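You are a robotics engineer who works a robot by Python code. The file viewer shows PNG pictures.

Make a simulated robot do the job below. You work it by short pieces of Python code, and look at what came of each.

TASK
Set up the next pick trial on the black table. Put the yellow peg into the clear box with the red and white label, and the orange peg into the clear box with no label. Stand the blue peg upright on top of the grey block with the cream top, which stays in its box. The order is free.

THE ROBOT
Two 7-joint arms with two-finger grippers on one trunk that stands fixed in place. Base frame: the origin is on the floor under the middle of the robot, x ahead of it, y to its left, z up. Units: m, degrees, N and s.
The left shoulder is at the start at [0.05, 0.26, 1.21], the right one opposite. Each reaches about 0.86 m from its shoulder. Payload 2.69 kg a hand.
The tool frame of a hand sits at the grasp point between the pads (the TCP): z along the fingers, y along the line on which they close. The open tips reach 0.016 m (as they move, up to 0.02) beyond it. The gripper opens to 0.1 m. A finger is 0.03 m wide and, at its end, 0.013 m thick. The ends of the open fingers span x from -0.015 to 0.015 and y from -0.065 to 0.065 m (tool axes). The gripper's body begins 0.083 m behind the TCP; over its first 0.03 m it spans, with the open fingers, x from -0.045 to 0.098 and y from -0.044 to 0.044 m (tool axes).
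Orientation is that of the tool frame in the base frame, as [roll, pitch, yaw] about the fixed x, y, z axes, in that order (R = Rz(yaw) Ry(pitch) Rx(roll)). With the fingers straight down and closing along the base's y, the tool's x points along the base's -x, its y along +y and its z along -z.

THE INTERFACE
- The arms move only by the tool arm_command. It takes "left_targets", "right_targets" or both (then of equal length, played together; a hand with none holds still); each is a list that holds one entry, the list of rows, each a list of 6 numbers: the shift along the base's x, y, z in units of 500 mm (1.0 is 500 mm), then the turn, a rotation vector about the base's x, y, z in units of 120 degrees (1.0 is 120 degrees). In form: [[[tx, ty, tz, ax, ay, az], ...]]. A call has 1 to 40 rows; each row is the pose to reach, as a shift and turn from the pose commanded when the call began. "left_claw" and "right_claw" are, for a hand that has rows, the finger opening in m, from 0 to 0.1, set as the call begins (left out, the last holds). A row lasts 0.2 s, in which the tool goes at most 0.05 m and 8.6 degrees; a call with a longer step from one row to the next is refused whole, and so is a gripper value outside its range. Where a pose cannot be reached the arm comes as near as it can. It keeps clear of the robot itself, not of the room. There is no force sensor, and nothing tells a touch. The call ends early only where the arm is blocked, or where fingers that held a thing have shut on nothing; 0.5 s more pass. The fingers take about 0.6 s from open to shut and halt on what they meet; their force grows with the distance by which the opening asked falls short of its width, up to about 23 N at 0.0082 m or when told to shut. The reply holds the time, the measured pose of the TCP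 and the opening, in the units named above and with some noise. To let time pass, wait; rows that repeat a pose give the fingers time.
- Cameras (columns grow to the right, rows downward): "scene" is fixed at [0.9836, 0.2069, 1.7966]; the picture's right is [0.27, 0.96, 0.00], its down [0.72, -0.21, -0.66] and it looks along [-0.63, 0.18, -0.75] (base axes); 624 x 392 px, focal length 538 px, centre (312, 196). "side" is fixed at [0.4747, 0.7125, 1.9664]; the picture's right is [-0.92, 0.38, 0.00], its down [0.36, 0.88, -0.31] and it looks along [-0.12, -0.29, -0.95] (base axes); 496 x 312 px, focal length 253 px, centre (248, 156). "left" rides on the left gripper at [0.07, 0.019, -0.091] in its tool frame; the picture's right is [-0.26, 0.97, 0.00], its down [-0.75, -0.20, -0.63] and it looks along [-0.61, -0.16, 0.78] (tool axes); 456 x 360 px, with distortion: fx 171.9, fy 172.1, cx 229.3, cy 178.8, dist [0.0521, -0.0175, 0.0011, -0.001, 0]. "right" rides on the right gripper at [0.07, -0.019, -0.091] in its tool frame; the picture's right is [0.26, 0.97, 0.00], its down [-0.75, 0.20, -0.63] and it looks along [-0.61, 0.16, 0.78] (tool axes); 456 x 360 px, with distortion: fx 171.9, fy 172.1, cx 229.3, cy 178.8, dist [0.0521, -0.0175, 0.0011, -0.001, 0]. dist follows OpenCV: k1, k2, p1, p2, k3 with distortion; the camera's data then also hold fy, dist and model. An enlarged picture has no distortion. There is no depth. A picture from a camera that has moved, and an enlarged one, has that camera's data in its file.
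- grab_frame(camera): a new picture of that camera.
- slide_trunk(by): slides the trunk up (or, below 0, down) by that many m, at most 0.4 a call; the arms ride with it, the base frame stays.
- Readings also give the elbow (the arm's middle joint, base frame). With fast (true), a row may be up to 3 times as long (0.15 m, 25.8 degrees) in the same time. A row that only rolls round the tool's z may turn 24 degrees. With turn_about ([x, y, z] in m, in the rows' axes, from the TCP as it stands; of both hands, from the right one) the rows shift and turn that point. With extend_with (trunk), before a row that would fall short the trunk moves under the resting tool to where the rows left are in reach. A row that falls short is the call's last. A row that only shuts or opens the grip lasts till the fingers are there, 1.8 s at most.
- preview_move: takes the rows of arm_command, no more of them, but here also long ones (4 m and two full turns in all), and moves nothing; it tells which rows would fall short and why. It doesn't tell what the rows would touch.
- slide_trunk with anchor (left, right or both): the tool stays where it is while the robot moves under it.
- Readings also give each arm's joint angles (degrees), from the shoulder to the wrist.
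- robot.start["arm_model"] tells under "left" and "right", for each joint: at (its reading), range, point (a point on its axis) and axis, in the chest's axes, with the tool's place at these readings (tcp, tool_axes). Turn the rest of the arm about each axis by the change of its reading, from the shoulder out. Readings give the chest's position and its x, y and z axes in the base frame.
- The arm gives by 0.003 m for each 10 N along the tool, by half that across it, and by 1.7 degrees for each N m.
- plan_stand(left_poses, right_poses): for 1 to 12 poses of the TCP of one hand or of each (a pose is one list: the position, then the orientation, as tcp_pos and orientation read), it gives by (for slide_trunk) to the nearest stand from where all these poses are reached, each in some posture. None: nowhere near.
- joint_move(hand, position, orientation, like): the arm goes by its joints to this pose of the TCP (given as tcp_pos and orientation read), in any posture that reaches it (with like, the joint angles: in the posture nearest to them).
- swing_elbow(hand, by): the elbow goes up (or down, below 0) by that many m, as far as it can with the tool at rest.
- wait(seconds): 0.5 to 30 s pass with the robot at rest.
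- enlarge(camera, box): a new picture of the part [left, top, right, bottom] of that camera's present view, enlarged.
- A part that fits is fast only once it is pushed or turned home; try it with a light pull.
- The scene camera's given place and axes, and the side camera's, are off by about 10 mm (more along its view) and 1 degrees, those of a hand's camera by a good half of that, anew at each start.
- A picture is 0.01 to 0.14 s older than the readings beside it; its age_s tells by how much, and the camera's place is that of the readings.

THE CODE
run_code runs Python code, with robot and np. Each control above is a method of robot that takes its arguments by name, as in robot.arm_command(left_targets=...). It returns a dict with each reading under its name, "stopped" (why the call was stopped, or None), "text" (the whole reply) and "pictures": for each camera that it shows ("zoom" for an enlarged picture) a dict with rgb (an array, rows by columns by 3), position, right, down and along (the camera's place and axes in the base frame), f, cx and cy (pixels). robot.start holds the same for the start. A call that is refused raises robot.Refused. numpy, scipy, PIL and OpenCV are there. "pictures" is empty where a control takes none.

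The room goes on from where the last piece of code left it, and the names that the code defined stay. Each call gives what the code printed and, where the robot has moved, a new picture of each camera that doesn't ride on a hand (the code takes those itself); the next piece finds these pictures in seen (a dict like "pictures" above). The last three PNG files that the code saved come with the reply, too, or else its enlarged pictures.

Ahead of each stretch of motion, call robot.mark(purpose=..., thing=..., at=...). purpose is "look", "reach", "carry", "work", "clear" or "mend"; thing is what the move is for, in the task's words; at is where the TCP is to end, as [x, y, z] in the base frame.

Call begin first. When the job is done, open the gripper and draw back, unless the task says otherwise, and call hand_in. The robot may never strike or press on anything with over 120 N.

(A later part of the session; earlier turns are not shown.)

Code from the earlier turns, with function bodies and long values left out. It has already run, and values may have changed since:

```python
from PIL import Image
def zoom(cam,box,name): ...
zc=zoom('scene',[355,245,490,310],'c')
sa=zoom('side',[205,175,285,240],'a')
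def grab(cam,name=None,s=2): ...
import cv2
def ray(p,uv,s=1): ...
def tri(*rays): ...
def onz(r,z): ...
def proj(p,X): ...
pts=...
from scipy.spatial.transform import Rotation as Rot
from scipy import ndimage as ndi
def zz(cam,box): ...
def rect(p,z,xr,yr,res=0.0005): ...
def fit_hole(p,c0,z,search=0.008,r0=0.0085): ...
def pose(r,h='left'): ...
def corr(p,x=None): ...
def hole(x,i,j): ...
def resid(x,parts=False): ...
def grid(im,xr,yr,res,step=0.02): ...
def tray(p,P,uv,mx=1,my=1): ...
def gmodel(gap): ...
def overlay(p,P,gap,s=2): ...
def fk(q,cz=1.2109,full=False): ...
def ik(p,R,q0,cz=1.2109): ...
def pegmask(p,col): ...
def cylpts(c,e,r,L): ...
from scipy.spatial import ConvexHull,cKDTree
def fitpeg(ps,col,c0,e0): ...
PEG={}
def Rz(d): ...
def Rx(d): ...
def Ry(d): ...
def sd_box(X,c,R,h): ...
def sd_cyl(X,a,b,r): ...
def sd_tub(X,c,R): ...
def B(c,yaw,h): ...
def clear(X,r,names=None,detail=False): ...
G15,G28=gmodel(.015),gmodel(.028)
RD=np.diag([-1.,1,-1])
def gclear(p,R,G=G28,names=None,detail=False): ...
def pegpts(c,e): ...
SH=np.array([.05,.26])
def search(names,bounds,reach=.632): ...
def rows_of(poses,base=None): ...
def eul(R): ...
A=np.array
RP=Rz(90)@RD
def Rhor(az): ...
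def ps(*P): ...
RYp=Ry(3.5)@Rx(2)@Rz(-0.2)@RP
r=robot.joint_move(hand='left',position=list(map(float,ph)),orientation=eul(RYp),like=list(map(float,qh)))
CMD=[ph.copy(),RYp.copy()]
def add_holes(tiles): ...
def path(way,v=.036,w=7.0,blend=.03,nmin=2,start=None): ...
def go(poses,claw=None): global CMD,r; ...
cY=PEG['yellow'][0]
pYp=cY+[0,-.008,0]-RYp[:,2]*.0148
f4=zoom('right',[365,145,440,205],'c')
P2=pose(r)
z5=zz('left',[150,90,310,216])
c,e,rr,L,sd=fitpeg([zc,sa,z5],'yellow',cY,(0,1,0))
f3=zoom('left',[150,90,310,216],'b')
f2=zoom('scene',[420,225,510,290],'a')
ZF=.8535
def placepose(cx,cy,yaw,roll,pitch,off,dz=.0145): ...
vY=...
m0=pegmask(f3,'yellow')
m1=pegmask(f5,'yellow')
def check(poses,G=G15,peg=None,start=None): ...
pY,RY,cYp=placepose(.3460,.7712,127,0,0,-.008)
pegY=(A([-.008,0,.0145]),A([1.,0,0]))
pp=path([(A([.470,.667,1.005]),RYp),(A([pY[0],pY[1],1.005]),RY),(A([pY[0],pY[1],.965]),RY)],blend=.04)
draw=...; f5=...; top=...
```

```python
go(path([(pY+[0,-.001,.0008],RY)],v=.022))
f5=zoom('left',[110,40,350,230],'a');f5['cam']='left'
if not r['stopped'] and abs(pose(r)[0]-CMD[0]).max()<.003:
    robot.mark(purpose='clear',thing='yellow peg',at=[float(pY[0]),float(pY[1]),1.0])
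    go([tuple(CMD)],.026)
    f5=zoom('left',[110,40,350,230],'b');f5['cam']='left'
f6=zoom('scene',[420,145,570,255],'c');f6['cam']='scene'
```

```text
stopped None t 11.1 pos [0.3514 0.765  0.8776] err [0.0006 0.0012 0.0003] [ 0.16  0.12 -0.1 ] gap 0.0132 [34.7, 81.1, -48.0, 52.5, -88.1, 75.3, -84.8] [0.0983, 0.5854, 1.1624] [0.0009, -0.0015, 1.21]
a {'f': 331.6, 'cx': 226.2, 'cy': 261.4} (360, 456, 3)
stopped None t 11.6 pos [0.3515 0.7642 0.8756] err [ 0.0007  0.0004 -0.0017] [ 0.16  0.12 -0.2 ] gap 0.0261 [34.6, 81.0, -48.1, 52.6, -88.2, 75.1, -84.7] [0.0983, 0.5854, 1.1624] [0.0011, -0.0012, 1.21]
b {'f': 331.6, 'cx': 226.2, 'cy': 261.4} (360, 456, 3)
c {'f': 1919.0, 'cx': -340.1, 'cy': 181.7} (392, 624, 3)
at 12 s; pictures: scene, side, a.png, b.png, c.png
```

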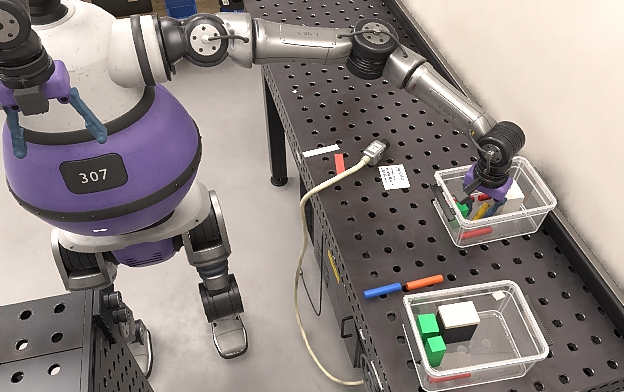

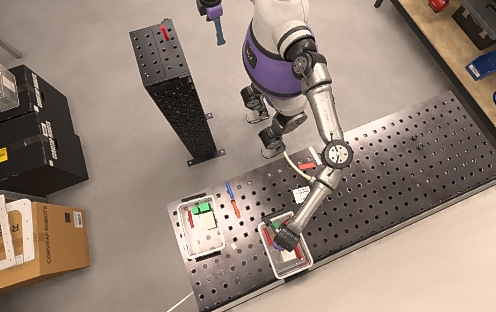

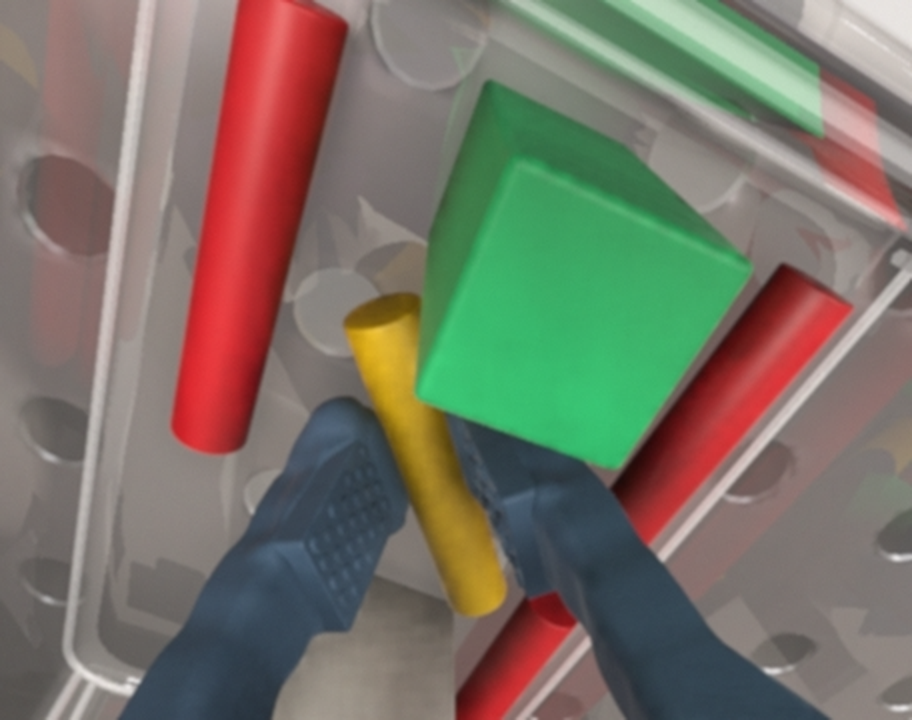

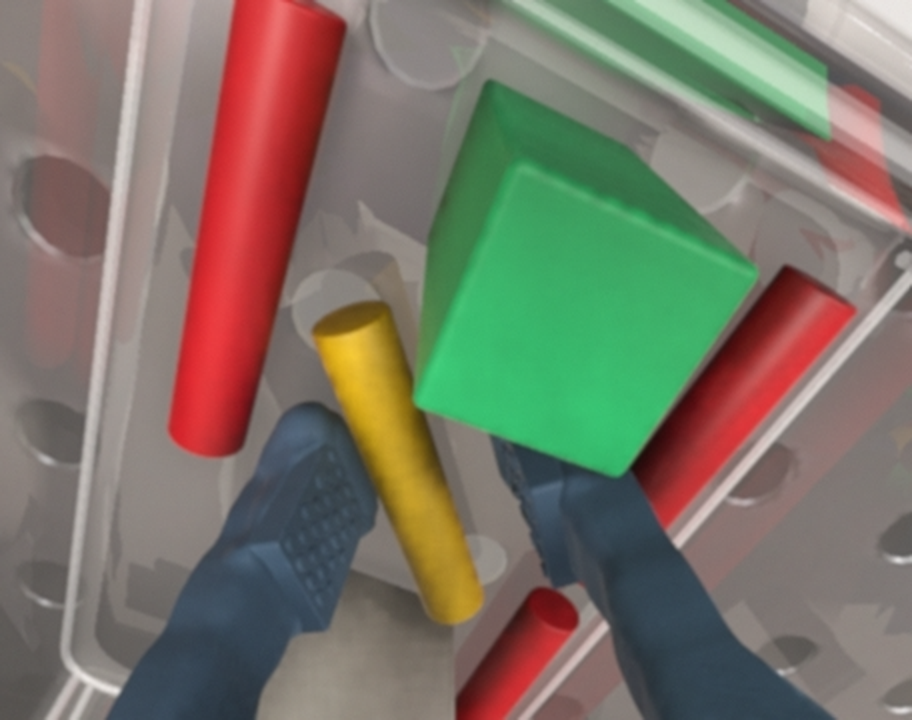

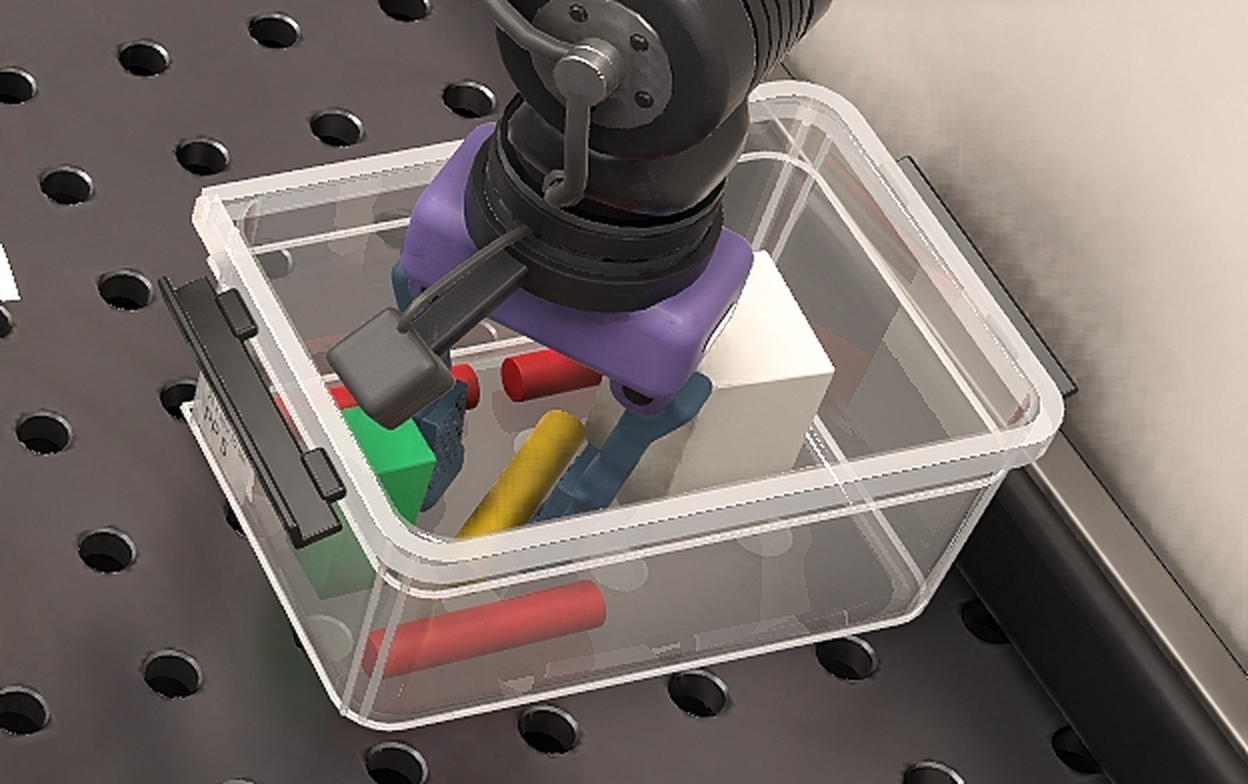

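```python
ZF=.855
cO=PEG['orange'][0];pOp=A([cO[0]-.0003,cO[1]-.020,.8722]);ROp=Rz(-.1)@RP
up=A([CMD[0][0],CMD[0][1],.975])
p1=path([(up,RY)],v=.03)
p2=path([(A([up[0],up[1],1.003]),RY),(A([pOp[0]-.003,pOp[1],1.003]),ROp),(pOp+[0,0,.03],ROp),(pOp,ROp)],blend=.04,v=.04,start=(up,RY))
if min(check(p1,G28),check(p2,G28,start=(up,RY)))>.005:
    go(p1)
    if not r['stopped']:
        robot.mark(purpose='reach',thing='orange peg',at=list(map(float,pOp)))
        go(p2,.03)
f3=zoom('left',[150,90,310,236],'a');f3['cam']='left'
f6=zoom('side',[240,200,330,288],'b');f6['cam']='side'
P2=pose(r);c,e,rr,L,sd=fitpeg([zc,sa,f3],'orange',cO,(0,1,0));print(c,e,rr,L,sd,'tool',P2[1].T@(c-P2[0]))
```

```text
[0.3508 0.7638 0.8843] 0.007 0.0 (0.0062, 'g3') None
[0.3508 0.7638 0.9053] 0.021 0.0 (0.0062, 'g3') None
[0.3508 0.7638 0.9332] 0.028 0.0 (0.0062, 'g3') None
[0.3508 0.7638 0.9564] 0.023 0.0 (0.0157, 'g3') None
[0.3508 0.7638 0.9704] 0.014 0.0 (0.0257, 'white') None
[0.3508 0.7638 0.975 ] 0.005 0.0 (0.0321, 'white') None
[0.3511 0.7633 0.9837] 0.009 0.1 (0.0375, 'white') None
[0.3569 0.754  1.0007] 0.02 1.8 (0.046, 'L') None
[0.3753 0.7246 1.003 ] 0.035 5.6 (0.0377, 'L') None
[0.3949 0.6931 1.003 ] 0.037 6.0 (0.0344, 'clipL') None
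[0.4145 0.6616 1.003 ] 0.037 6.0 (0.0344, 'clipL') None
[0.4341 0.6302 1.003 ] 0.037 6.0 (0.0362, 'clipL') None
[0.4537 0.5987 1.003 ] 0.037 6.0 (0.0556, 'clipL') None
[0.47   0.5728 0.9965] 0.031 4.9 (0.0589, 'U') None
[0.4738 0.5683 0.9647] 0.032 0.9 (0.0441, 'U') None
[0.4749 0.5683 0.9277] 0.037 0.0 (0.0374, 'U') None
[0.4755 0.5683 0.8968] 0.031 0.0 (0.0268, 'U') None
[0.4756 0.5683 0.8783] 0.018 0.0 (0.0181, 'U') None
[0.4756 0.5683 0.8722] 0.006 0.0 (0.0178, 'U') None
stopped None t 13.2 pos [0.3499 0.7647 0.9766] err [-0.0009  0.0009  0.0016] [ 0.16  0.12 -0.1 ] gap 0.0261 [41.6, 86.7, -43.0, 58.1, -91.6, 87.5, -82.7] [0.0845, 0.5877, 1.1934] [0.001, -0.0013, 1.21]
stopped None t 16.0 pos [0.4766 0.5672 0.8722] err [ 0.001  -0.0011  0.    ] [0.1 0.1 0.3] gap 0.0301 [42.0, 66.4, -45.1, 74.4, -106.7, 84.9, -88.3] [0.1573, 0.558, 1.1134] [0.001, -0.0013, 1.21]
a {'f': 427.9, 'cx': 225.9, 'cy': 218.3} (360, 456, 3)
b {'f': 896.1, 'cx': 116.8, 'cy': -156.0} (312, 496, 3)
[0.4765 0.5881 0.8595] [0.0046 1.     0.0013] 0.007602928966458312 0.07451644111493551 0.6809575371216146 tool [-0.0208 -0.      0.0127]
at 16 s; pictures: scene, side, a.png, b.png
```

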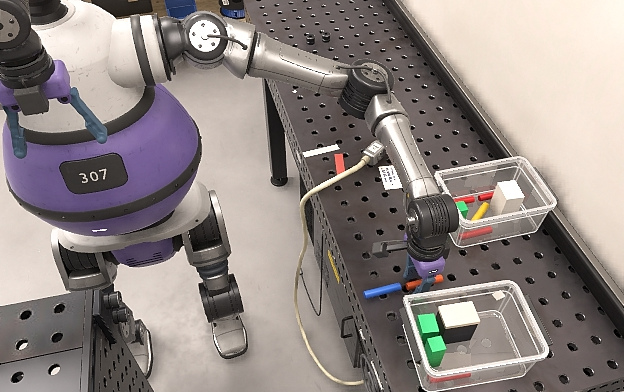

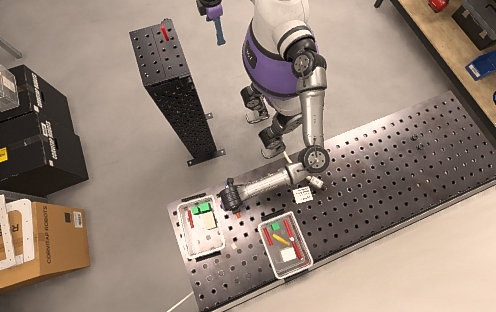

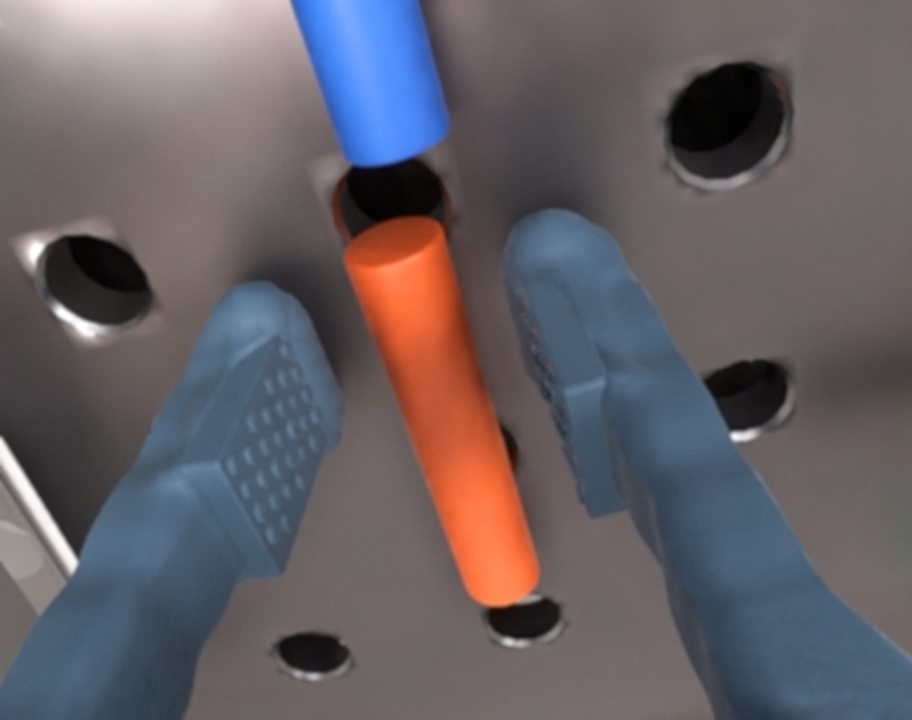

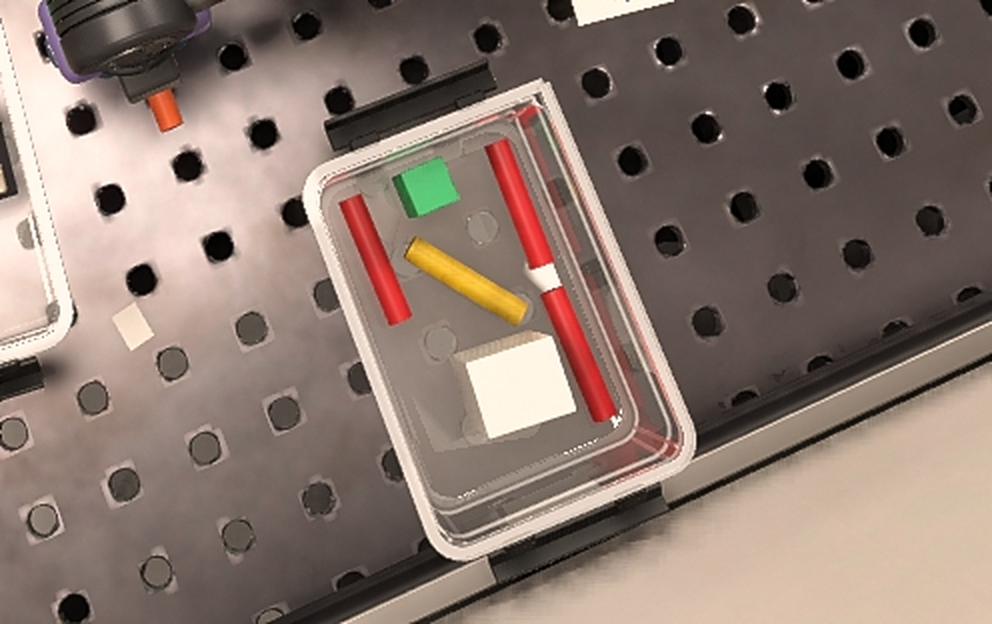

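```python
go([tuple(CMD)],0.0)
f3=zoom('left',[150,90,310,236],'a');f3['cam']='left';m0=pegmask(f3,'orange')
pegO=(A([-.021,0,.013]),A([1.,0,0]))
for rc in(.628,.634): search(['U','block','g1','g2','rU','clipU2'],[(.6,.68),(.58,.69),(160,200),(-5,40),(-5,20),(-.0211,-.021)],rc)
pO,RO,cOp=placepose(.634,.648,178,20,16,-.021,.013);print(pO,cOp,np.linalg.norm((pO-RO[:,2]*.205)[:2]-SH))
Rm=Rz(20)@ROp
hovO=A([pO[0]-.004,pO[1]+.002,.975])
pp=path([(pOp+[0,0,.07],ROp),(A([pOp[0],pOp[1],1.012]),Rm),(A([hovO[0]-.006,hovO[1],1.018]),RO),(hovO,RO)],blend=.04,w=7.5)
print(check(pp,peg=pegO));pd=path([(pO,RO)],v=.022,start=(hovO,RO));print(check(pd,G28,peg=pegO,start=(hovO,RO)))
print(robot.preview_move(left_targets=rows_of(pp+pd))['text'])
```

```text
stopped None t 16.8 pos [0.4767 0.5672 0.8723] err [ 0.0011 -0.0011  0.0001] [0.1 0.  0.3] gap 0.0145 [42.0, 66.4, -45.1, 74.4, -106.7, 84.9, -88.3] [0.1583, 0.5576, 1.1114] [0.001, -0.0013, 1.21]
a {'f': 427.9, 'cx': 225.9, 'cy': 218.3} (360, 456, 3)
[  0.6358   0.6471 180.2668  22.8481  16.0154  -0.021 ] [0.6524 0.6415 0.8925] drop 0.0113 [(0.016, 'U'), (0.0161, 'block'), (0.0224, 'g2')] [(0.0141, 'block'), (0.0171, 'U'), (0.0539, 'rU')] 0.6278443272623829
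[  0.6357   0.6464 178.4905  20.3877  14.6565  -0.021 ] [0.6525 0.6409 0.8915] drop 0.0105 [(0.0165, 'block'), (0.0167, 'U'), (0.0254, 'g2')] [(0.0145, 'block'), (0.0168, 'U'), (0.0517, 'rU')] 0.6334738092498104
[0.6507 0.643  0.8914] [0.634  0.648  0.8738] 0.6294818156106894
[0.4756 0.5683 0.8809] 0.009 0.0 (0.0179, 'U') (0.0735, 'U')
[0.4756 0.5683 0.9068] 0.026 0.0 (0.0241, 'U') (0.0714, 'U')
[0.4756 0.5683 0.9398] 0.033 1.1 (0.0391, 'U') (0.0684, 'U')
[0.4756 0.5683 0.9666] 0.027 5.8 (0.0459, 'U') (0.0616, 'U')
[0.4756 0.5683 0.9916] 0.025 7.2 (0.0511, 'U') (0.066, 'U')
[0.48   0.5704 1.0098] 0.019 7.1 (0.0598, 'U') (0.0706, 'U')
[0.4944 0.577  1.0127] 0.016 7.1 (0.0582, 'U') (0.0612, 'U')
[0.5102 0.5844 1.0133] 0.017 7.2 (0.0524, 'U') (0.0524, 'U')
[0.5261 0.5917 1.0138] 0.017 7.2 (0.0502, 'U') (0.0471, 'U')
[0.5419 0.5991 1.0144] 0.017 7.2 (0.0467, 'U') (0.0466, 'U')
[0.5577 0.6065 1.015 ] 0.017 7.2 (0.0452, 'U') (0.0459, 'U')
[0.5736 0.6138 1.0156] 0.017 7.2 (0.0445, 'U') (0.0442, 'U')
[0.5894 0.6212 1.0161] 0.017 7.2 (0.0457, 'U') (0.0417, 'U')
[0.6053 0.6285 1.0167] 0.017 7.2 (0.0516, 'U') (0.0384, 'U')
[0.6211 0.6359 1.0173] 0.017 7.2 (0.0614, 'U') (0.0374, 'U')
[0.6361 0.6427 1.0152] 0.017 6.6 (0.0635, 'U') (0.0387, 'U')
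[0.6434 0.6449 0.9972] 0.019 2.2 (0.0473, 'U') (0.031, 'U')
[0.6459 0.645  0.9806] 0.017 0.1 (0.0357, 'U') (0.0279, 'U')
[0.6467 0.645  0.975 ] 0.006 0.0 (0.0326, 'U') (0.025, 'block')
0.0179
[0.6469 0.6449 0.9703] 0.005 0.0 (0.0253, 'U') (0.0224, 'block')
[0.6475 0.6445 0.9564] 0.014 0.0 (0.021, 'U') (0.0176, 'block')
[0.6484 0.6441 0.9378] 0.019 0.0 (0.0192, 'U') (0.0172, 'block')
[0.6493 0.6436 0.9192] 0.019 0.0 (0.0175, 'U') (0.0168, 'block')
[0.6501 0.6433 0.9037] 0.015 0.0 (0.0155, 'block') (0.0165, 'block')
[0.6505 0.643  0.8945] 0.009 0.0 (0.0139, 'block') (0.0164, 'block')
[0.6507 0.643  0.8914] 0.003 0.0 (0.0131, 'block') (0.0163, 'block')
0.0131
every row is in reach
at 17 s; pictures: scene, side, a.png
```

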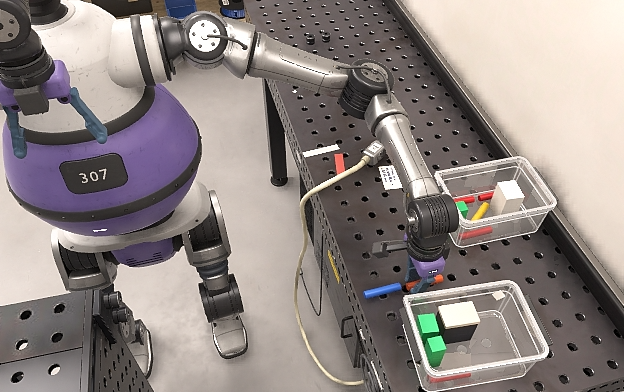

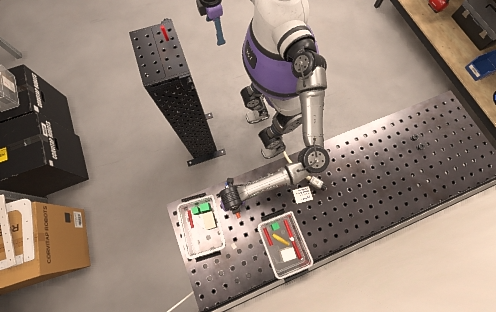

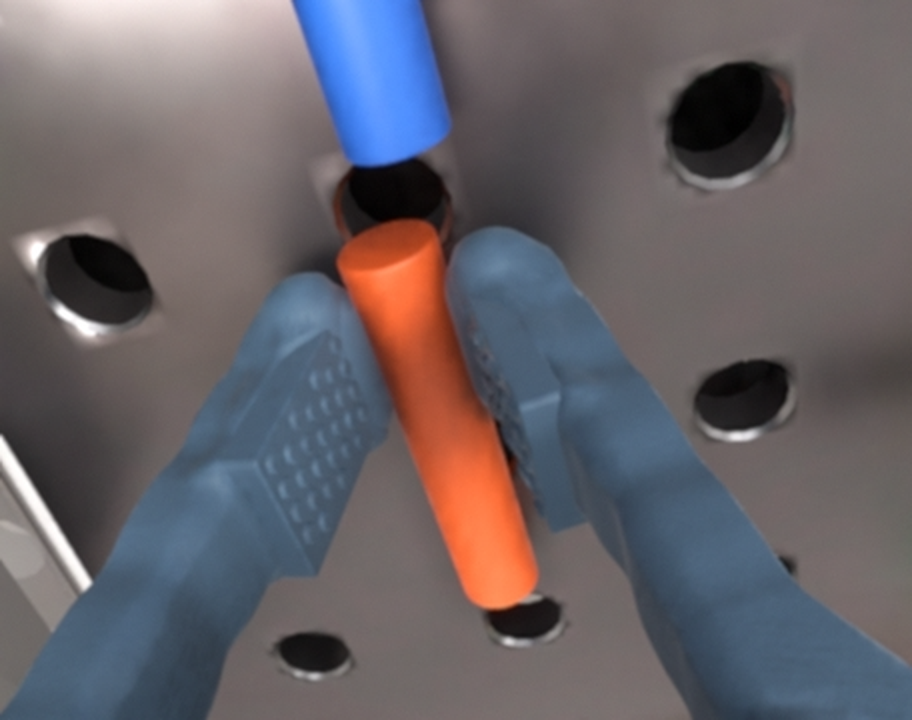

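```python
pO,RO,cOp=placepose(.635,.6475,179,21.5,16,-.021,.013)
hovO=A([pO[0]-.004,pO[1]+.002,.975])
pp=path([(pOp+[0,0,.07],ROp),(A([pOp[0],pOp[1],1.012]),Rm),(A([hovO[0]-.006,hovO[1],1.018]),RO),(hovO,RO)],blend=.04,w=7.5)
robot.mark(purpose='carry',thing='orange peg',at=list(map(float,pO)))
go(pp)
f3=zz('left',[150,90,310,236]);m1=pegmask(f3,'orange');print(ndi.center_of_mass(m0),m0.sum(),ndi.center_of_mass(m1),m1.sum())
f5=zz('left',[100,40,400,277]);P5=pose(r)
draw(f5,[cylpts(cOp,RO[:,0],.0075,.075),top((.592,.593,.890),-5.8,(.0215,.033,.038))],'a')
f6=zoom('scene',[390,270,565,392],'b');f6['cam']='scene'
```

```text
stopped None t 21.0 pos [0.6476 0.6452 0.9752] err [-0.0002  0.0008  0.0002] [ 0.   0.2 -0.2] gap 0.0145 [69.8, 43.6, -45.1, 37.3, -140.5, 75.6, -10.7] [0.2877, 0.4807, 1.1369] [0.0011, -0.0013, 1.21]
(np.float64(203.93789771388168), np.float64(220.3241810040066)) 8486 (np.float64(203.12649865426962), np.float64(219.3223635918767)) 8174
b {'f': 1730.3, 'cx': -219.8, 'cy': -237.8} (392, 624, 3)
at 21 s; pictures: scene, side, a.png, b.png
```

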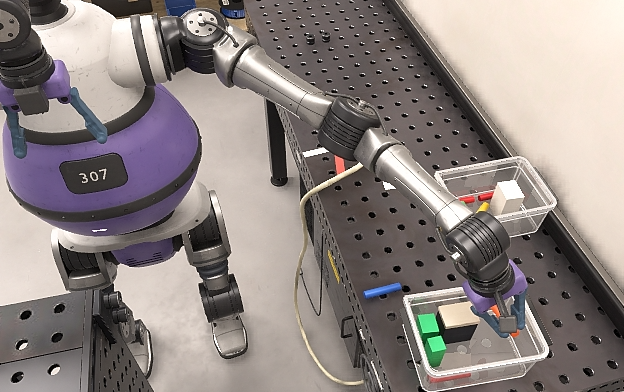

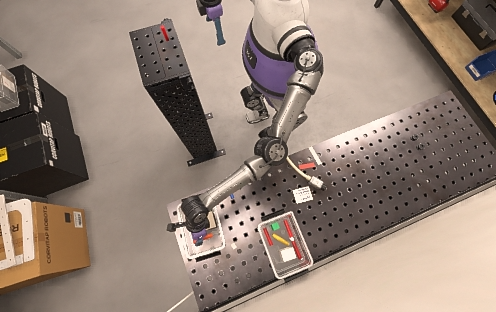

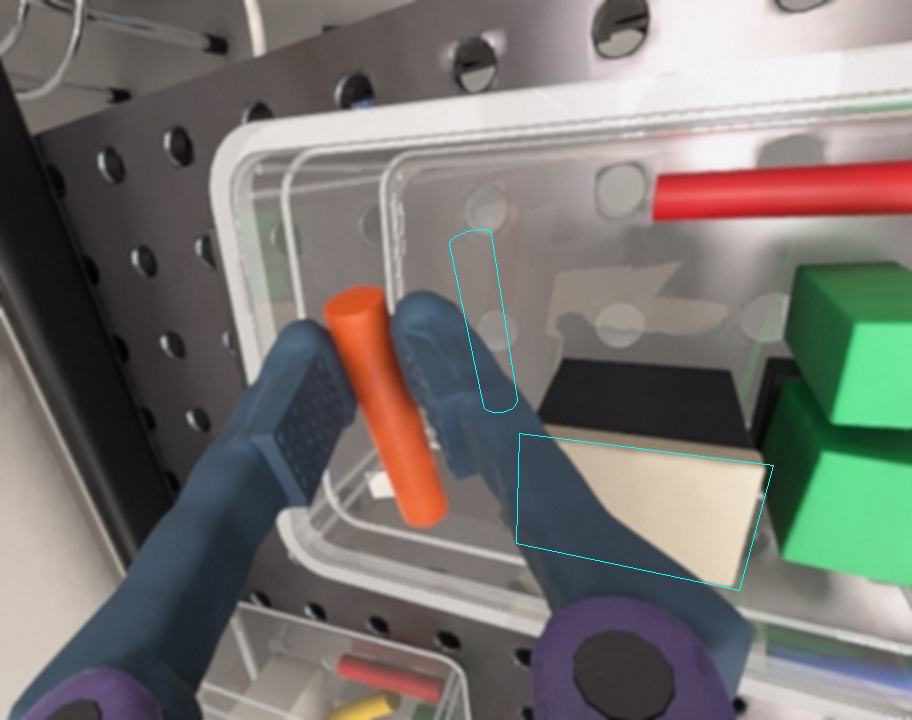

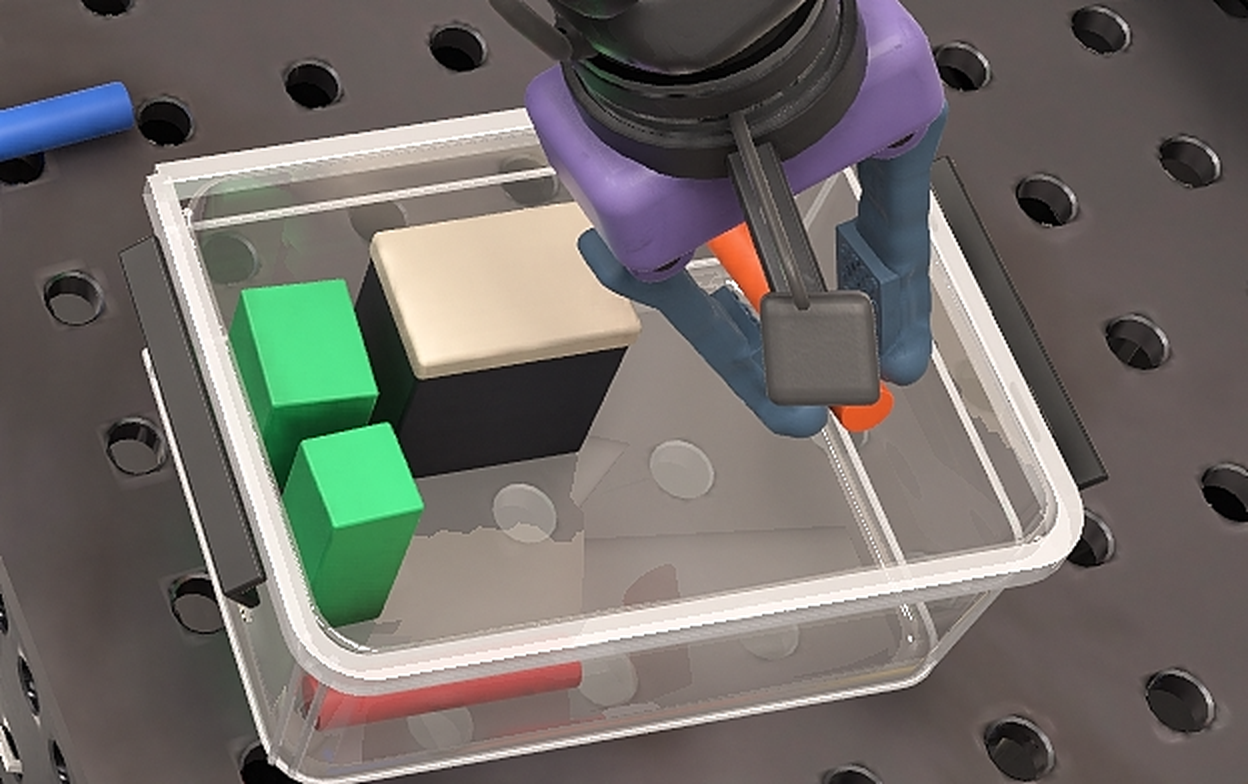

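```python
pd=path([(pO,RO)],v=.02)
t=robot.preview_move(left_targets=rows_of(pd))['text'];print(t)
if 'every row' in t: go(pd)
f5=zoom('left',[100,40,400,277],'a');f5['cam']='left'
f6=zoom('scene',[390,270,565,392],'b');f6['cam']='scene'
```

```text
every row is in reach
stopped None t 22.8 pos [0.6503 0.6431 0.8905] err [-0.0015  0.0007 -0.0008] [ 0.01  0.3  -0.2 ] gap 0.0145 [66.4, 38.1, -46.4, 25.2, -140.0, 63.8, -12.0] [0.3002, 0.4519, 1.1146] [0.001, -0.0013, 1.21]
a {'f': 266.5, 'cx': 197.2, 'cy': 210.0} (360, 456, 3)
b {'f': 1730.3, 'cx': -219.8, 'cy': -237.8} (392, 624, 3)
at 23 s; pictures: scene, side, a.png, b.png
```

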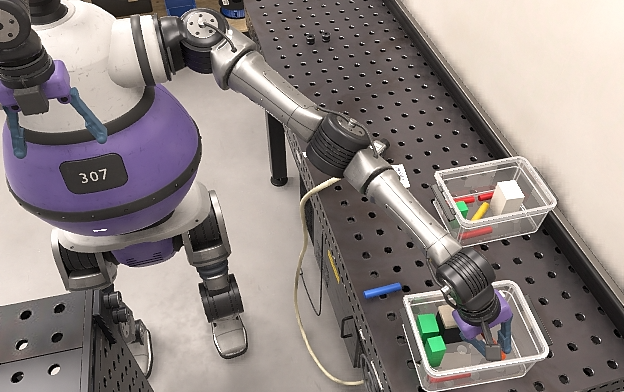

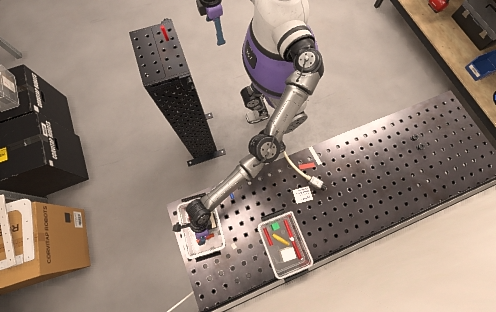

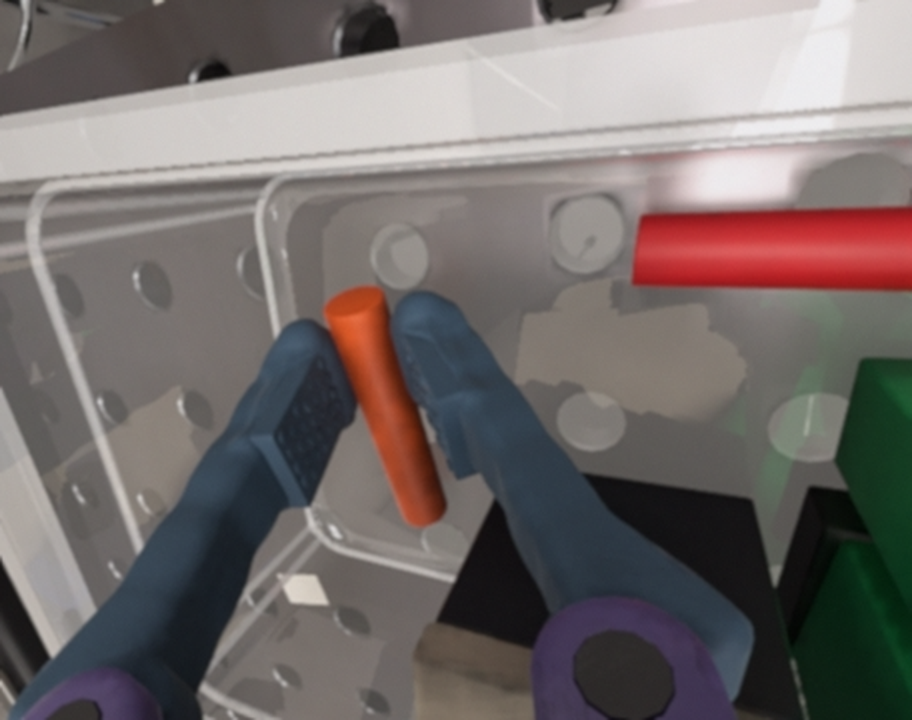

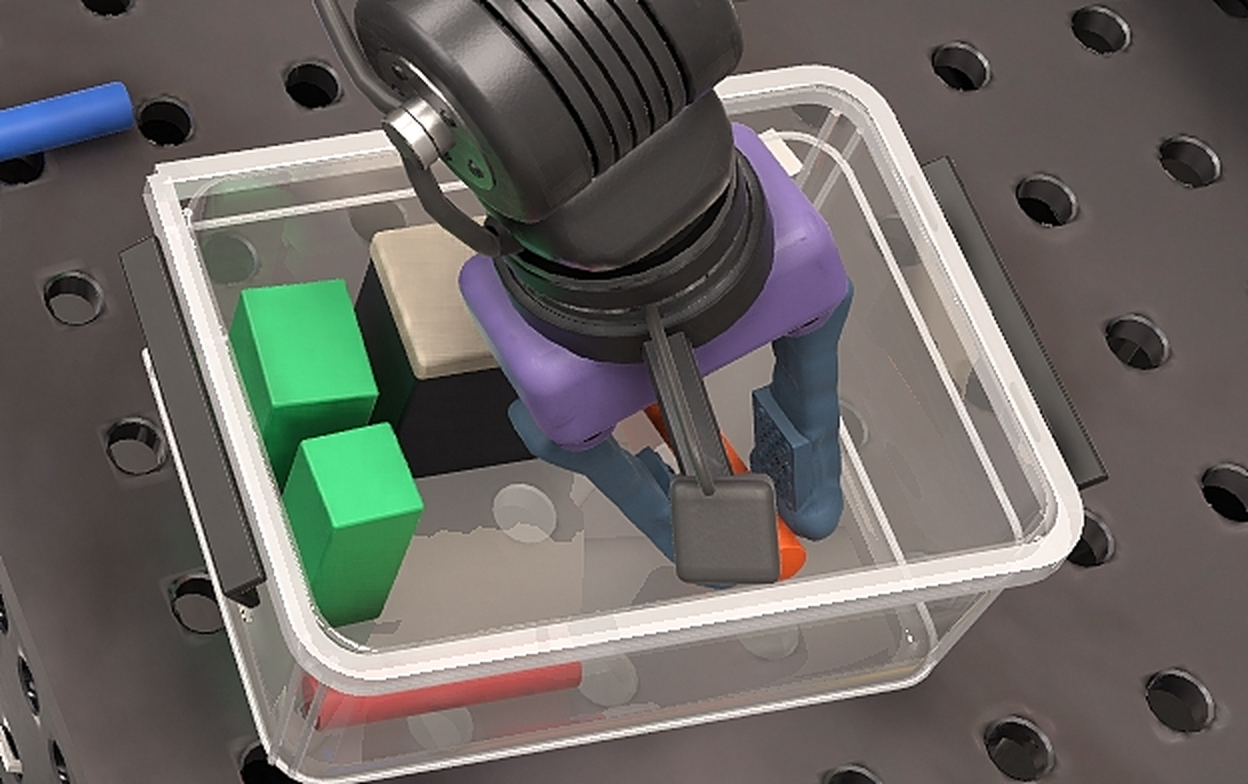

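```python
up=A([pO[0]-.008,pO[1],.975])
robot.mark(purpose='clear',thing='orange peg',at=list(map(float,up)))
go([tuple(CMD)],.029)
if r['left_finger_gap']>.026: go(path([(up,RO)],v=.03))
f5=zoom('left',[100,40,400,277],'a');f5['cam']='left'
f6=zoom('scene',[390,270,565,392],'b');f6['cam']='scene'
cB=PEG['blue'][0];pBp=A([cB[0],cB[1]-.019,.8716]);RBp=Rz(-.25)@RP
p2=path([(A([up[0]-.006,up[1]-.004,1.005]),RO),(A([pBp[0],pBp[1],1.005]),Rz(15)@RBp),(pBp+[0,0,.06],RBp),(pBp,RBp)],blend=.04,w=7.8)
print(check(p2,G28))
blk=np.mean([tri(*[ray(corr(p),uv,2) for p,uv in pts[k]])[0] for k in('blkA','blkB','blkC','blkD')],0);print('block top',blk)
pegB=(A([-.019,0,.013]),A([1.,0,0]))
for az in(10,25,40):
    Rh=Rhor(az);pB=blk+[0,0,.0375]-Rh@pegB[0]
    sq=[p2[len(p2)//2],p2[-1],(pBp+[0,0,.08],RBp),(pB+[-.06,-.04,.07],Rh),(pB+[0,0,.06],Rh),(pB,Rh),(pB-Rh[:,2]*.09+[0,0,.02],Rh)]
    print(az,pB,gclear(pB,Rh,gmodel(.05),detail=True),robot.preview_move(left_targets=rows_of(sq))['text'])
```

```text
stopped None t 23.7 pos [0.6504 0.643  0.8905] err [-0.0014  0.0006 -0.0008] [-0.1  -0.2  -0.13] gap 0.0292 [66.0, 38.5, -46.2, 26.2, -139.8, 63.7, -11.5] [0.2987, 0.4534, 1.112] [0.001, -0.0013, 1.21]
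stopped None t 25.2 pos [0.6432 0.6423 0.975 ] err [-0.0006 -0.0001  0.    ] [-0.1  -0.2  -0.13] gap 0.0292 [67.5, 44.7, -42.7, 40.9, -141.4, 76.7, -9.7] [0.2816, 0.4831, 1.1301] [-0.0001, -0.0002, 1.2098]
a {'f': 266.5, 'cx': 197.2, 'cy': 210.0} (360, 456, 3)
b {'f': 1730.3, 'cx': -219.8, 'cy': -237.8} (392, 624, 3)
[0.642  0.6412 0.9832] 0.009 0.1 (0.032, 'block') None
[0.6349 0.6356 1.001 ] 0.02 1.7 (0.0408, 'block') None
[0.6204 0.6221 1.005 ] 0.02 6.6 (0.0487, 'block') None
[0.6049 0.6074 1.005 ] 0.021 7.5 (0.0451, 'U') None
[0.5894 0.5928 1.005 ] 0.021 7.5 (0.0355, 'U') None
[0.5739 0.5782 1.005 ] 0.021 7.5 (0.0313, 'U') None
[0.5584 0.5635 1.005 ] 0.021 7.5 (0.0319, 'U') None
[0.5429 0.5489 1.005 ] 0.021 7.5 (0.0337, 'U') None
[0.5274 0.5342 1.005 ] 0.021 7.5 (0.0379, 'U') None
[0.5118 0.5196 1.005 ] 0.021 7.5 (0.0403, 'U') None
[0.4963 0.5049 1.005 ] 0.021 7.5 (0.0418, 'U') None
[0.4809 0.4904 1.0047] 0.021 7.5 (0.0505, 'U') None
[0.4714 0.4814 0.9914] 0.019 7.2 (0.0562, 'U') None
[0.4707 0.4807 0.9583] 0.033 7.1 (0.0502, 'U') None
[0.4707 0.4807 0.9235] 0.035 4.9 (0.0463, 'U') None
[0.4707 0.4807 0.8947] 0.029 0.5 (0.0367, 'U') None
[0.4707 0.4807 0.8773] 0.017 0.0 (0.0316, 'U') None
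[0.4707 0.4807 0.8716] 0.006 0.0 (0.0315, 'U') None
0.0313
block top [0.5912 0.5933 0.9281]
10 [0.5784 0.5911 0.9846] [(0.0256, 'U'), (0.0423, 'block'), (0.0485, 'g1')] every row is in reach
25 [0.5794 0.5878 0.9846] [(0.0249, 'U'), (0.0418, 'clipU'), (0.0423, 'block')] every row is in reach
40 [0.5812 0.585  0.9846] [(0.0144, 'U'), (0.0258, 'clipU'), (0.0423, 'block')] left hand would fall short: row 4, 5, 6, 7 (row 4: joint 5 at its end (1 is at the shoulder); short by 0.034 m and 38.0 degrees; another posture of the arm reaches the last pose; with extend_with the robot looks for a place from which the rows are in reach)
at 25 s; pictures: scene, side, a.png, b.png
```

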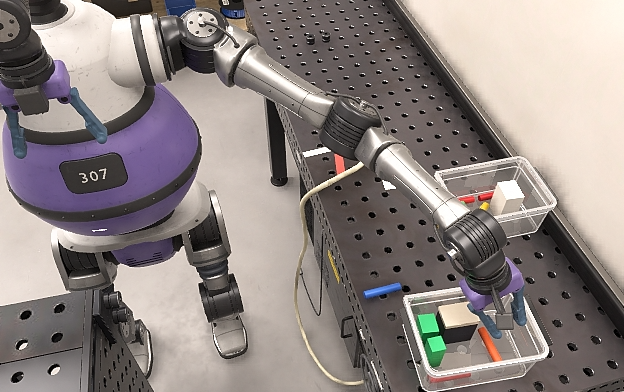

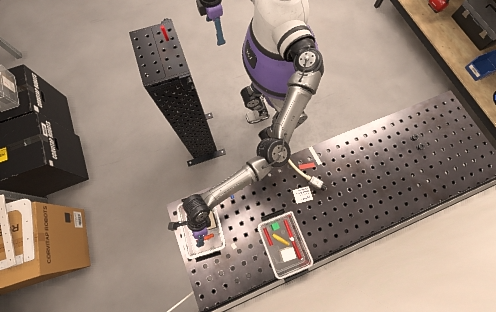

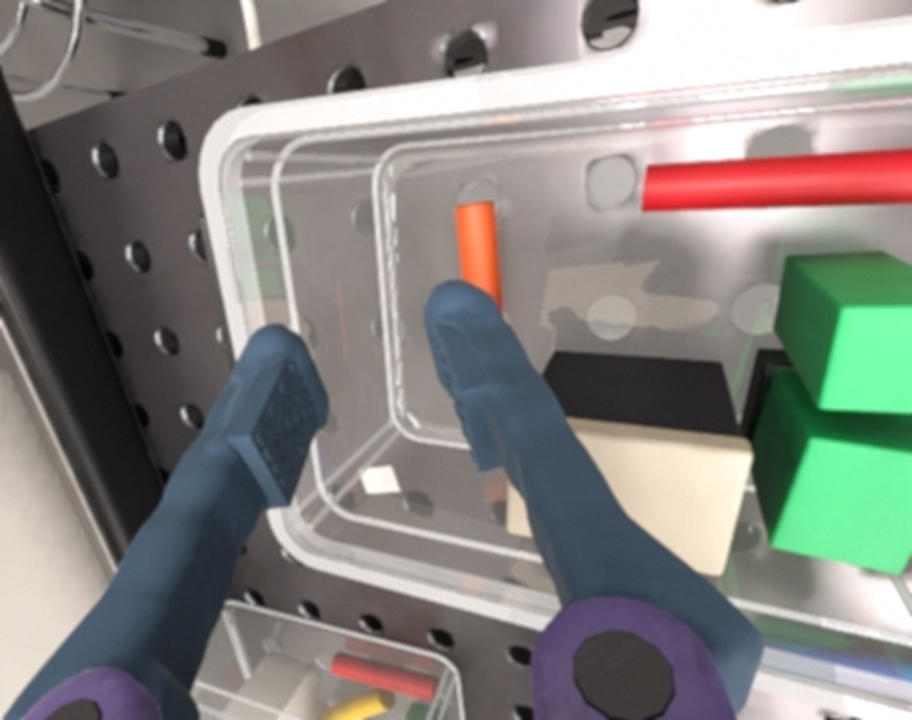

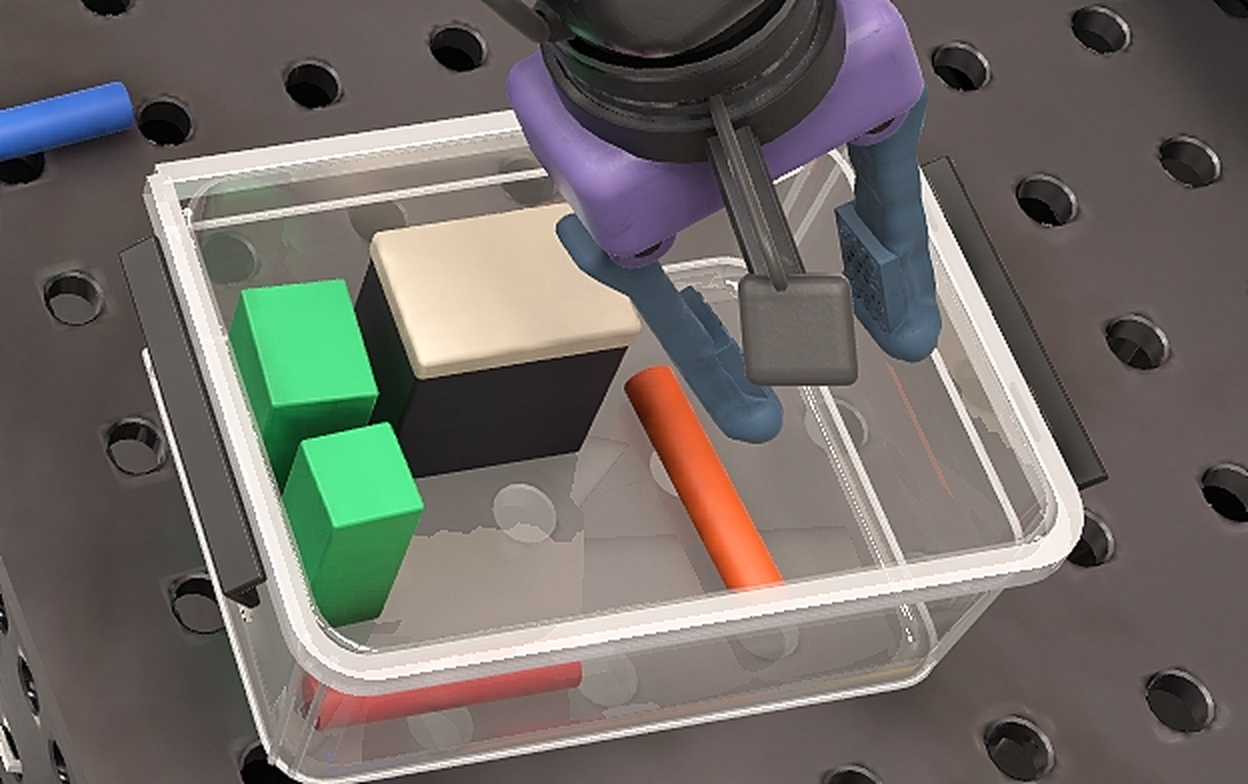

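```python
robot.mark(purpose='reach',thing='blue peg',at=list(map(float,pBp)))
go(p2)
f3=zoom('left',[150,90,310,236],'a');f3['cam']='left'
P2=pose(r)
def pegmask(p,col):
    h=cv2.cvtColor(p['rgb'],cv2.COLOR_RGB2HSV).astype(int)
    lo,hi={'blue':(107,120),'orange':(4,13),'yellow':(19,32)}[col]
    m=(h[...,0]>=lo)&(h[...,0]<=hi)&(h[...,1]>115)&(h[...,2]>70)
    m=ndi.binary_opening(m,iterations=2)
    l,n=ndi.label(m)
    if n==0: return m
    return ndi.binary_fill_holes(l==(np.bincount(l.ravel())[1:].argmax()+1))
c,e,rr,L,sd=fitpeg([zc,sa,f3],'blue',cB,(0,1,0));print(c,e,rr,L,sd,'tool',P2[1].T@(c-P2[0]),P2[1].T@e)
```

```text
stopped None t 29.3 pos [0.4705 0.4811 0.872 ] err [-0.0002  0.0004  0.0004] [0.   0.2  0.15] gap 0.0292 [40.9, 65.2, -47.3, 88.5, -108.4, 86.2, -73.6] [0.1588, 0.552, 1.1083] [-0.0001, -0.0001, 1.2098]
a {'f': 427.9, 'cx': 225.9, 'cy': 218.3} (360, 456, 3)
[0.4706 0.5002 0.858 ] [0.0071 0.9999 0.0108] 0.007335225786955072 0.07440070441644323 0.806516972659488 tool [-0.0191 -0.0001  0.014 ] [-0.9999 -0.0053 -0.0109]
at 29 s; pictures: scene, side, a.png
```

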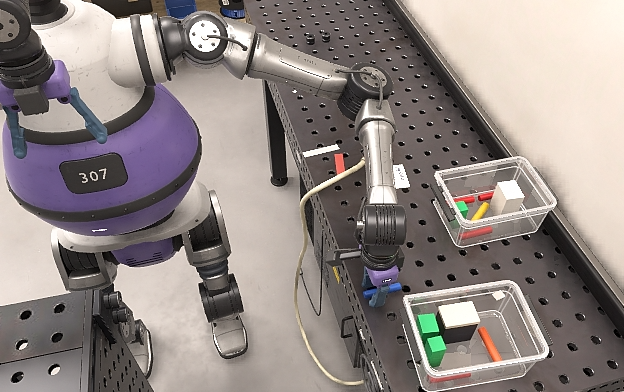

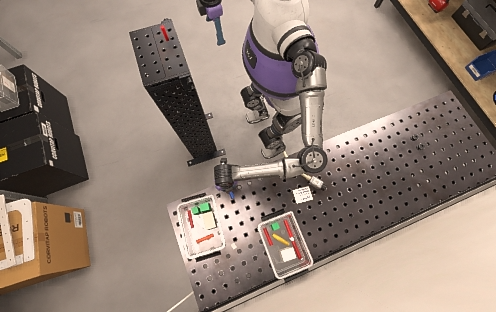

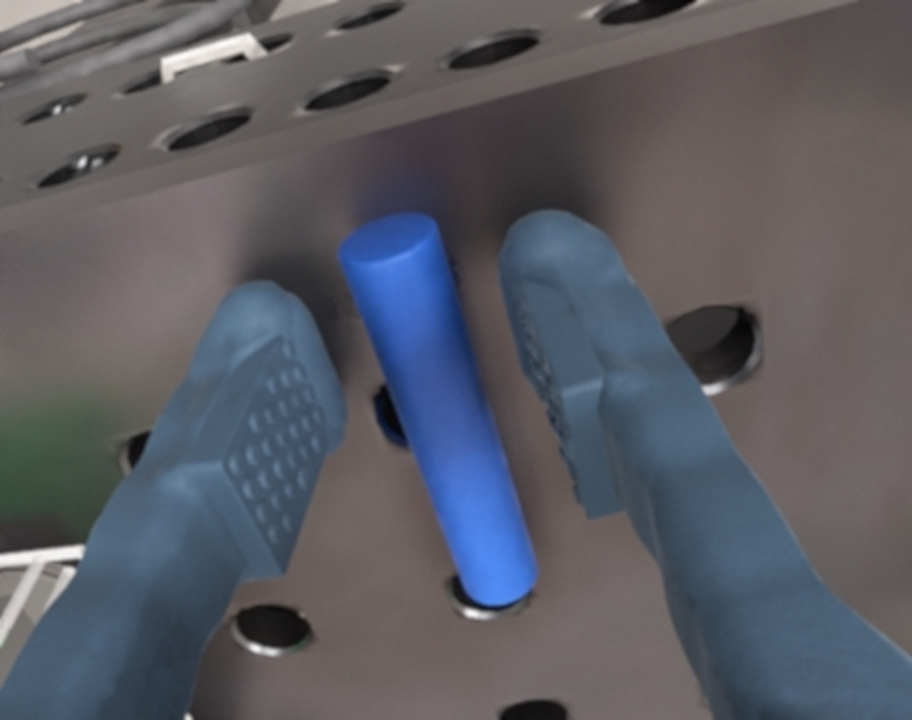

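```python
go([tuple(CMD)],0.0)
f3=zoom('left',[150,90,310,236],'a');f3['cam']='left';m0=pegmask(f3,'blue');fB0=f3;PB0=pose(r)
qn=A(r['left_joint angles'])
lift=(pBp+[0,0,.09],RBp);ql,e=ik(*lift,qn);print(ql.round(0))
for az in(10,20,25):
    Rh=Rhor(az);pB=blk+[0,0,.0375]-Rh@pegB[0];hv=pB+[0,0,.06]
    qf,e=ik(hv,Rh,A([25,68,-42,98,-60,-25,-20.]));print(az,qf.round(0),e,fk(qf,full=True)[2][3]);q2,e=ik(pB,Rh,qf);print(q2.round(0),fk(q2,full=True)[2][3])
    jp=[fk(ql+(qf-ql)*s) for s in np.linspace(0,1,9)[1:]]
    print(check(jp,peg=pegB,start=lift))
    pp=path([lift]+jp+[(pB+[0,0,.015],Rh)],blend=.03,w=7.5);print(len(pp),robot.preview_move(left_targets=rows_of(pp+[(pB,Rh),(pB-Rh[:,2]*.045,Rh),(pB-Rh[:,2]*.09+[0,0,.06],Rh)]))['text'])
```

```text
stopped None t 30.0 pos [0.4704 0.4811 0.8718] err [-0.0003  0.0004  0.0002] [0.   0.2  0.15] gap 0.0142 [40.9, 65.2, -47.3, 88.5, -108.4, 86.2, -73.5] [0.1588, 0.552, 1.1083] [-0.0001, -0.0001, 1.2098]
a {'f': 427.9, 'cx': 225.9, 'cy': 218.3} (360, 456, 3)
[  48.   68.  -44.   93. -104.   97.  -72.]
10 [ 22.  84. -46.  94. -55. -30. -40.] 0.0016504539786474624 [0.0825 0.5862 1.1688]
[ 20.  77. -47.  88. -66. -32. -32.] [0.0929 0.5782 1.1326]
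[0.497  0.4586 0.9479] 0.037 14.6 (0.0468, 'U') (0.0472, 'U')
[0.5228 0.4418 0.946 ] 0.031 15.2 (0.0352, 'clipU') (0.0339, 'U')
[0.5474 0.4348 0.9541] 0.027 15.7 (0.0306, 'clipU') (0.019, 'clipU')
[0.5692 0.4405 0.9693] 0.027 16.1 (0.026, 'clipU') (0.0053, 'clipU')
[0.586  0.4604 0.9885] 0.032 16.4 (0.0221, 'clipU') (-0.0077, 'clipU')
[0.5949 0.4941 1.0088] 0.04 16.6 (0.0324, 'clipU') (0.0018, 'U')
[0.5932 0.539  1.0279] 0.049 16.6 (0.0509, 'clipU') (0.0377, 'U')
[0.5784 0.5911 1.0446] 0.057 16.5 (0.0577, 'U') (0.0469, 'U')
-0.0077
24 every row is in reach
20 [ 26.  81. -48.  98. -37. -40. -59.] 0.003163598501517262 [0.0923 0.5831 1.1551]
[ 23.  75. -49.  92. -47. -42. -52.] [0.1017 0.574  1.1216]
[0.5007 0.4435 0.9518] 0.049 16.3 (0.0517, 'clipU') (0.0446, 'U')
[0.5296 0.4133 0.9576] 0.042 16.7 (0.0521, 'clipU') (0.0356, 'clipU')
[0.5572 0.3974 0.9752] 0.036 17.1 (0.0626, 'clipU') (0.044, 'clipU')
[0.5819 0.4009 0.9988] 0.034 17.5 (0.068, 'U') (0.0462, 'clipU')
[0.6008 0.4252 1.022 ] 0.038 17.8 (0.0662, 'U') (0.0353, 'clipU')
[0.6095 0.4686 1.039 ] 0.047 18.1 (0.0631, 'U') (0.032, 'clipU')
[0.6034 0.5257 1.0467] 0.058 18.3 (0.0608, 'U') (0.0454, 'U')
[0.579  0.5889 1.0446] 0.068 18.5 (0.0584, 'U') (0.0469, 'U')
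0.032
25 every row is in reach
25 [ 28.  78. -48.  99. -31. -46. -66.] 0.003323796740982897 [0.0996 0.5801 1.1452]
[ 24.  73. -50.  93. -41. -47. -58.] [0.1083 0.5704 1.1134]
[0.5037 0.4373 0.9537] 0.055 17.5 (0.0533, 'clipU') (0.0421, 'U')
[0.5351 0.402  0.9634] 0.048 17.7 (0.058, 'clipU') (0.0401, 'clipU')
[0.5646 0.3834 0.9859] 0.042 17.9 (0.0742, 'U') (0.0583, 'clipU')
[0.5907 0.387  1.0136] 0.038 18.2 (0.0735, 'clipU') (0.0628, 'clipU')
[0.6101 0.4142 1.0384] 0.042 18.5 (0.0729, 'clipU') (0.0544, 'clipU')
[0.6179 0.4619 1.0535] 0.051 18.8 (0.0724, 'clipU') (0.0479, 'clipU')
[0.609  0.5229 1.0553] 0.062 19.1 (0.0648, 'U') (0.0533, 'U')
[0.5794 0.5878 1.0446] 0.072 19.4 (0.0604, 'U') (0.0469, 'U')
0.0401
26 every row is in reach
at 30 s; pictures: scene, side, a.png
```

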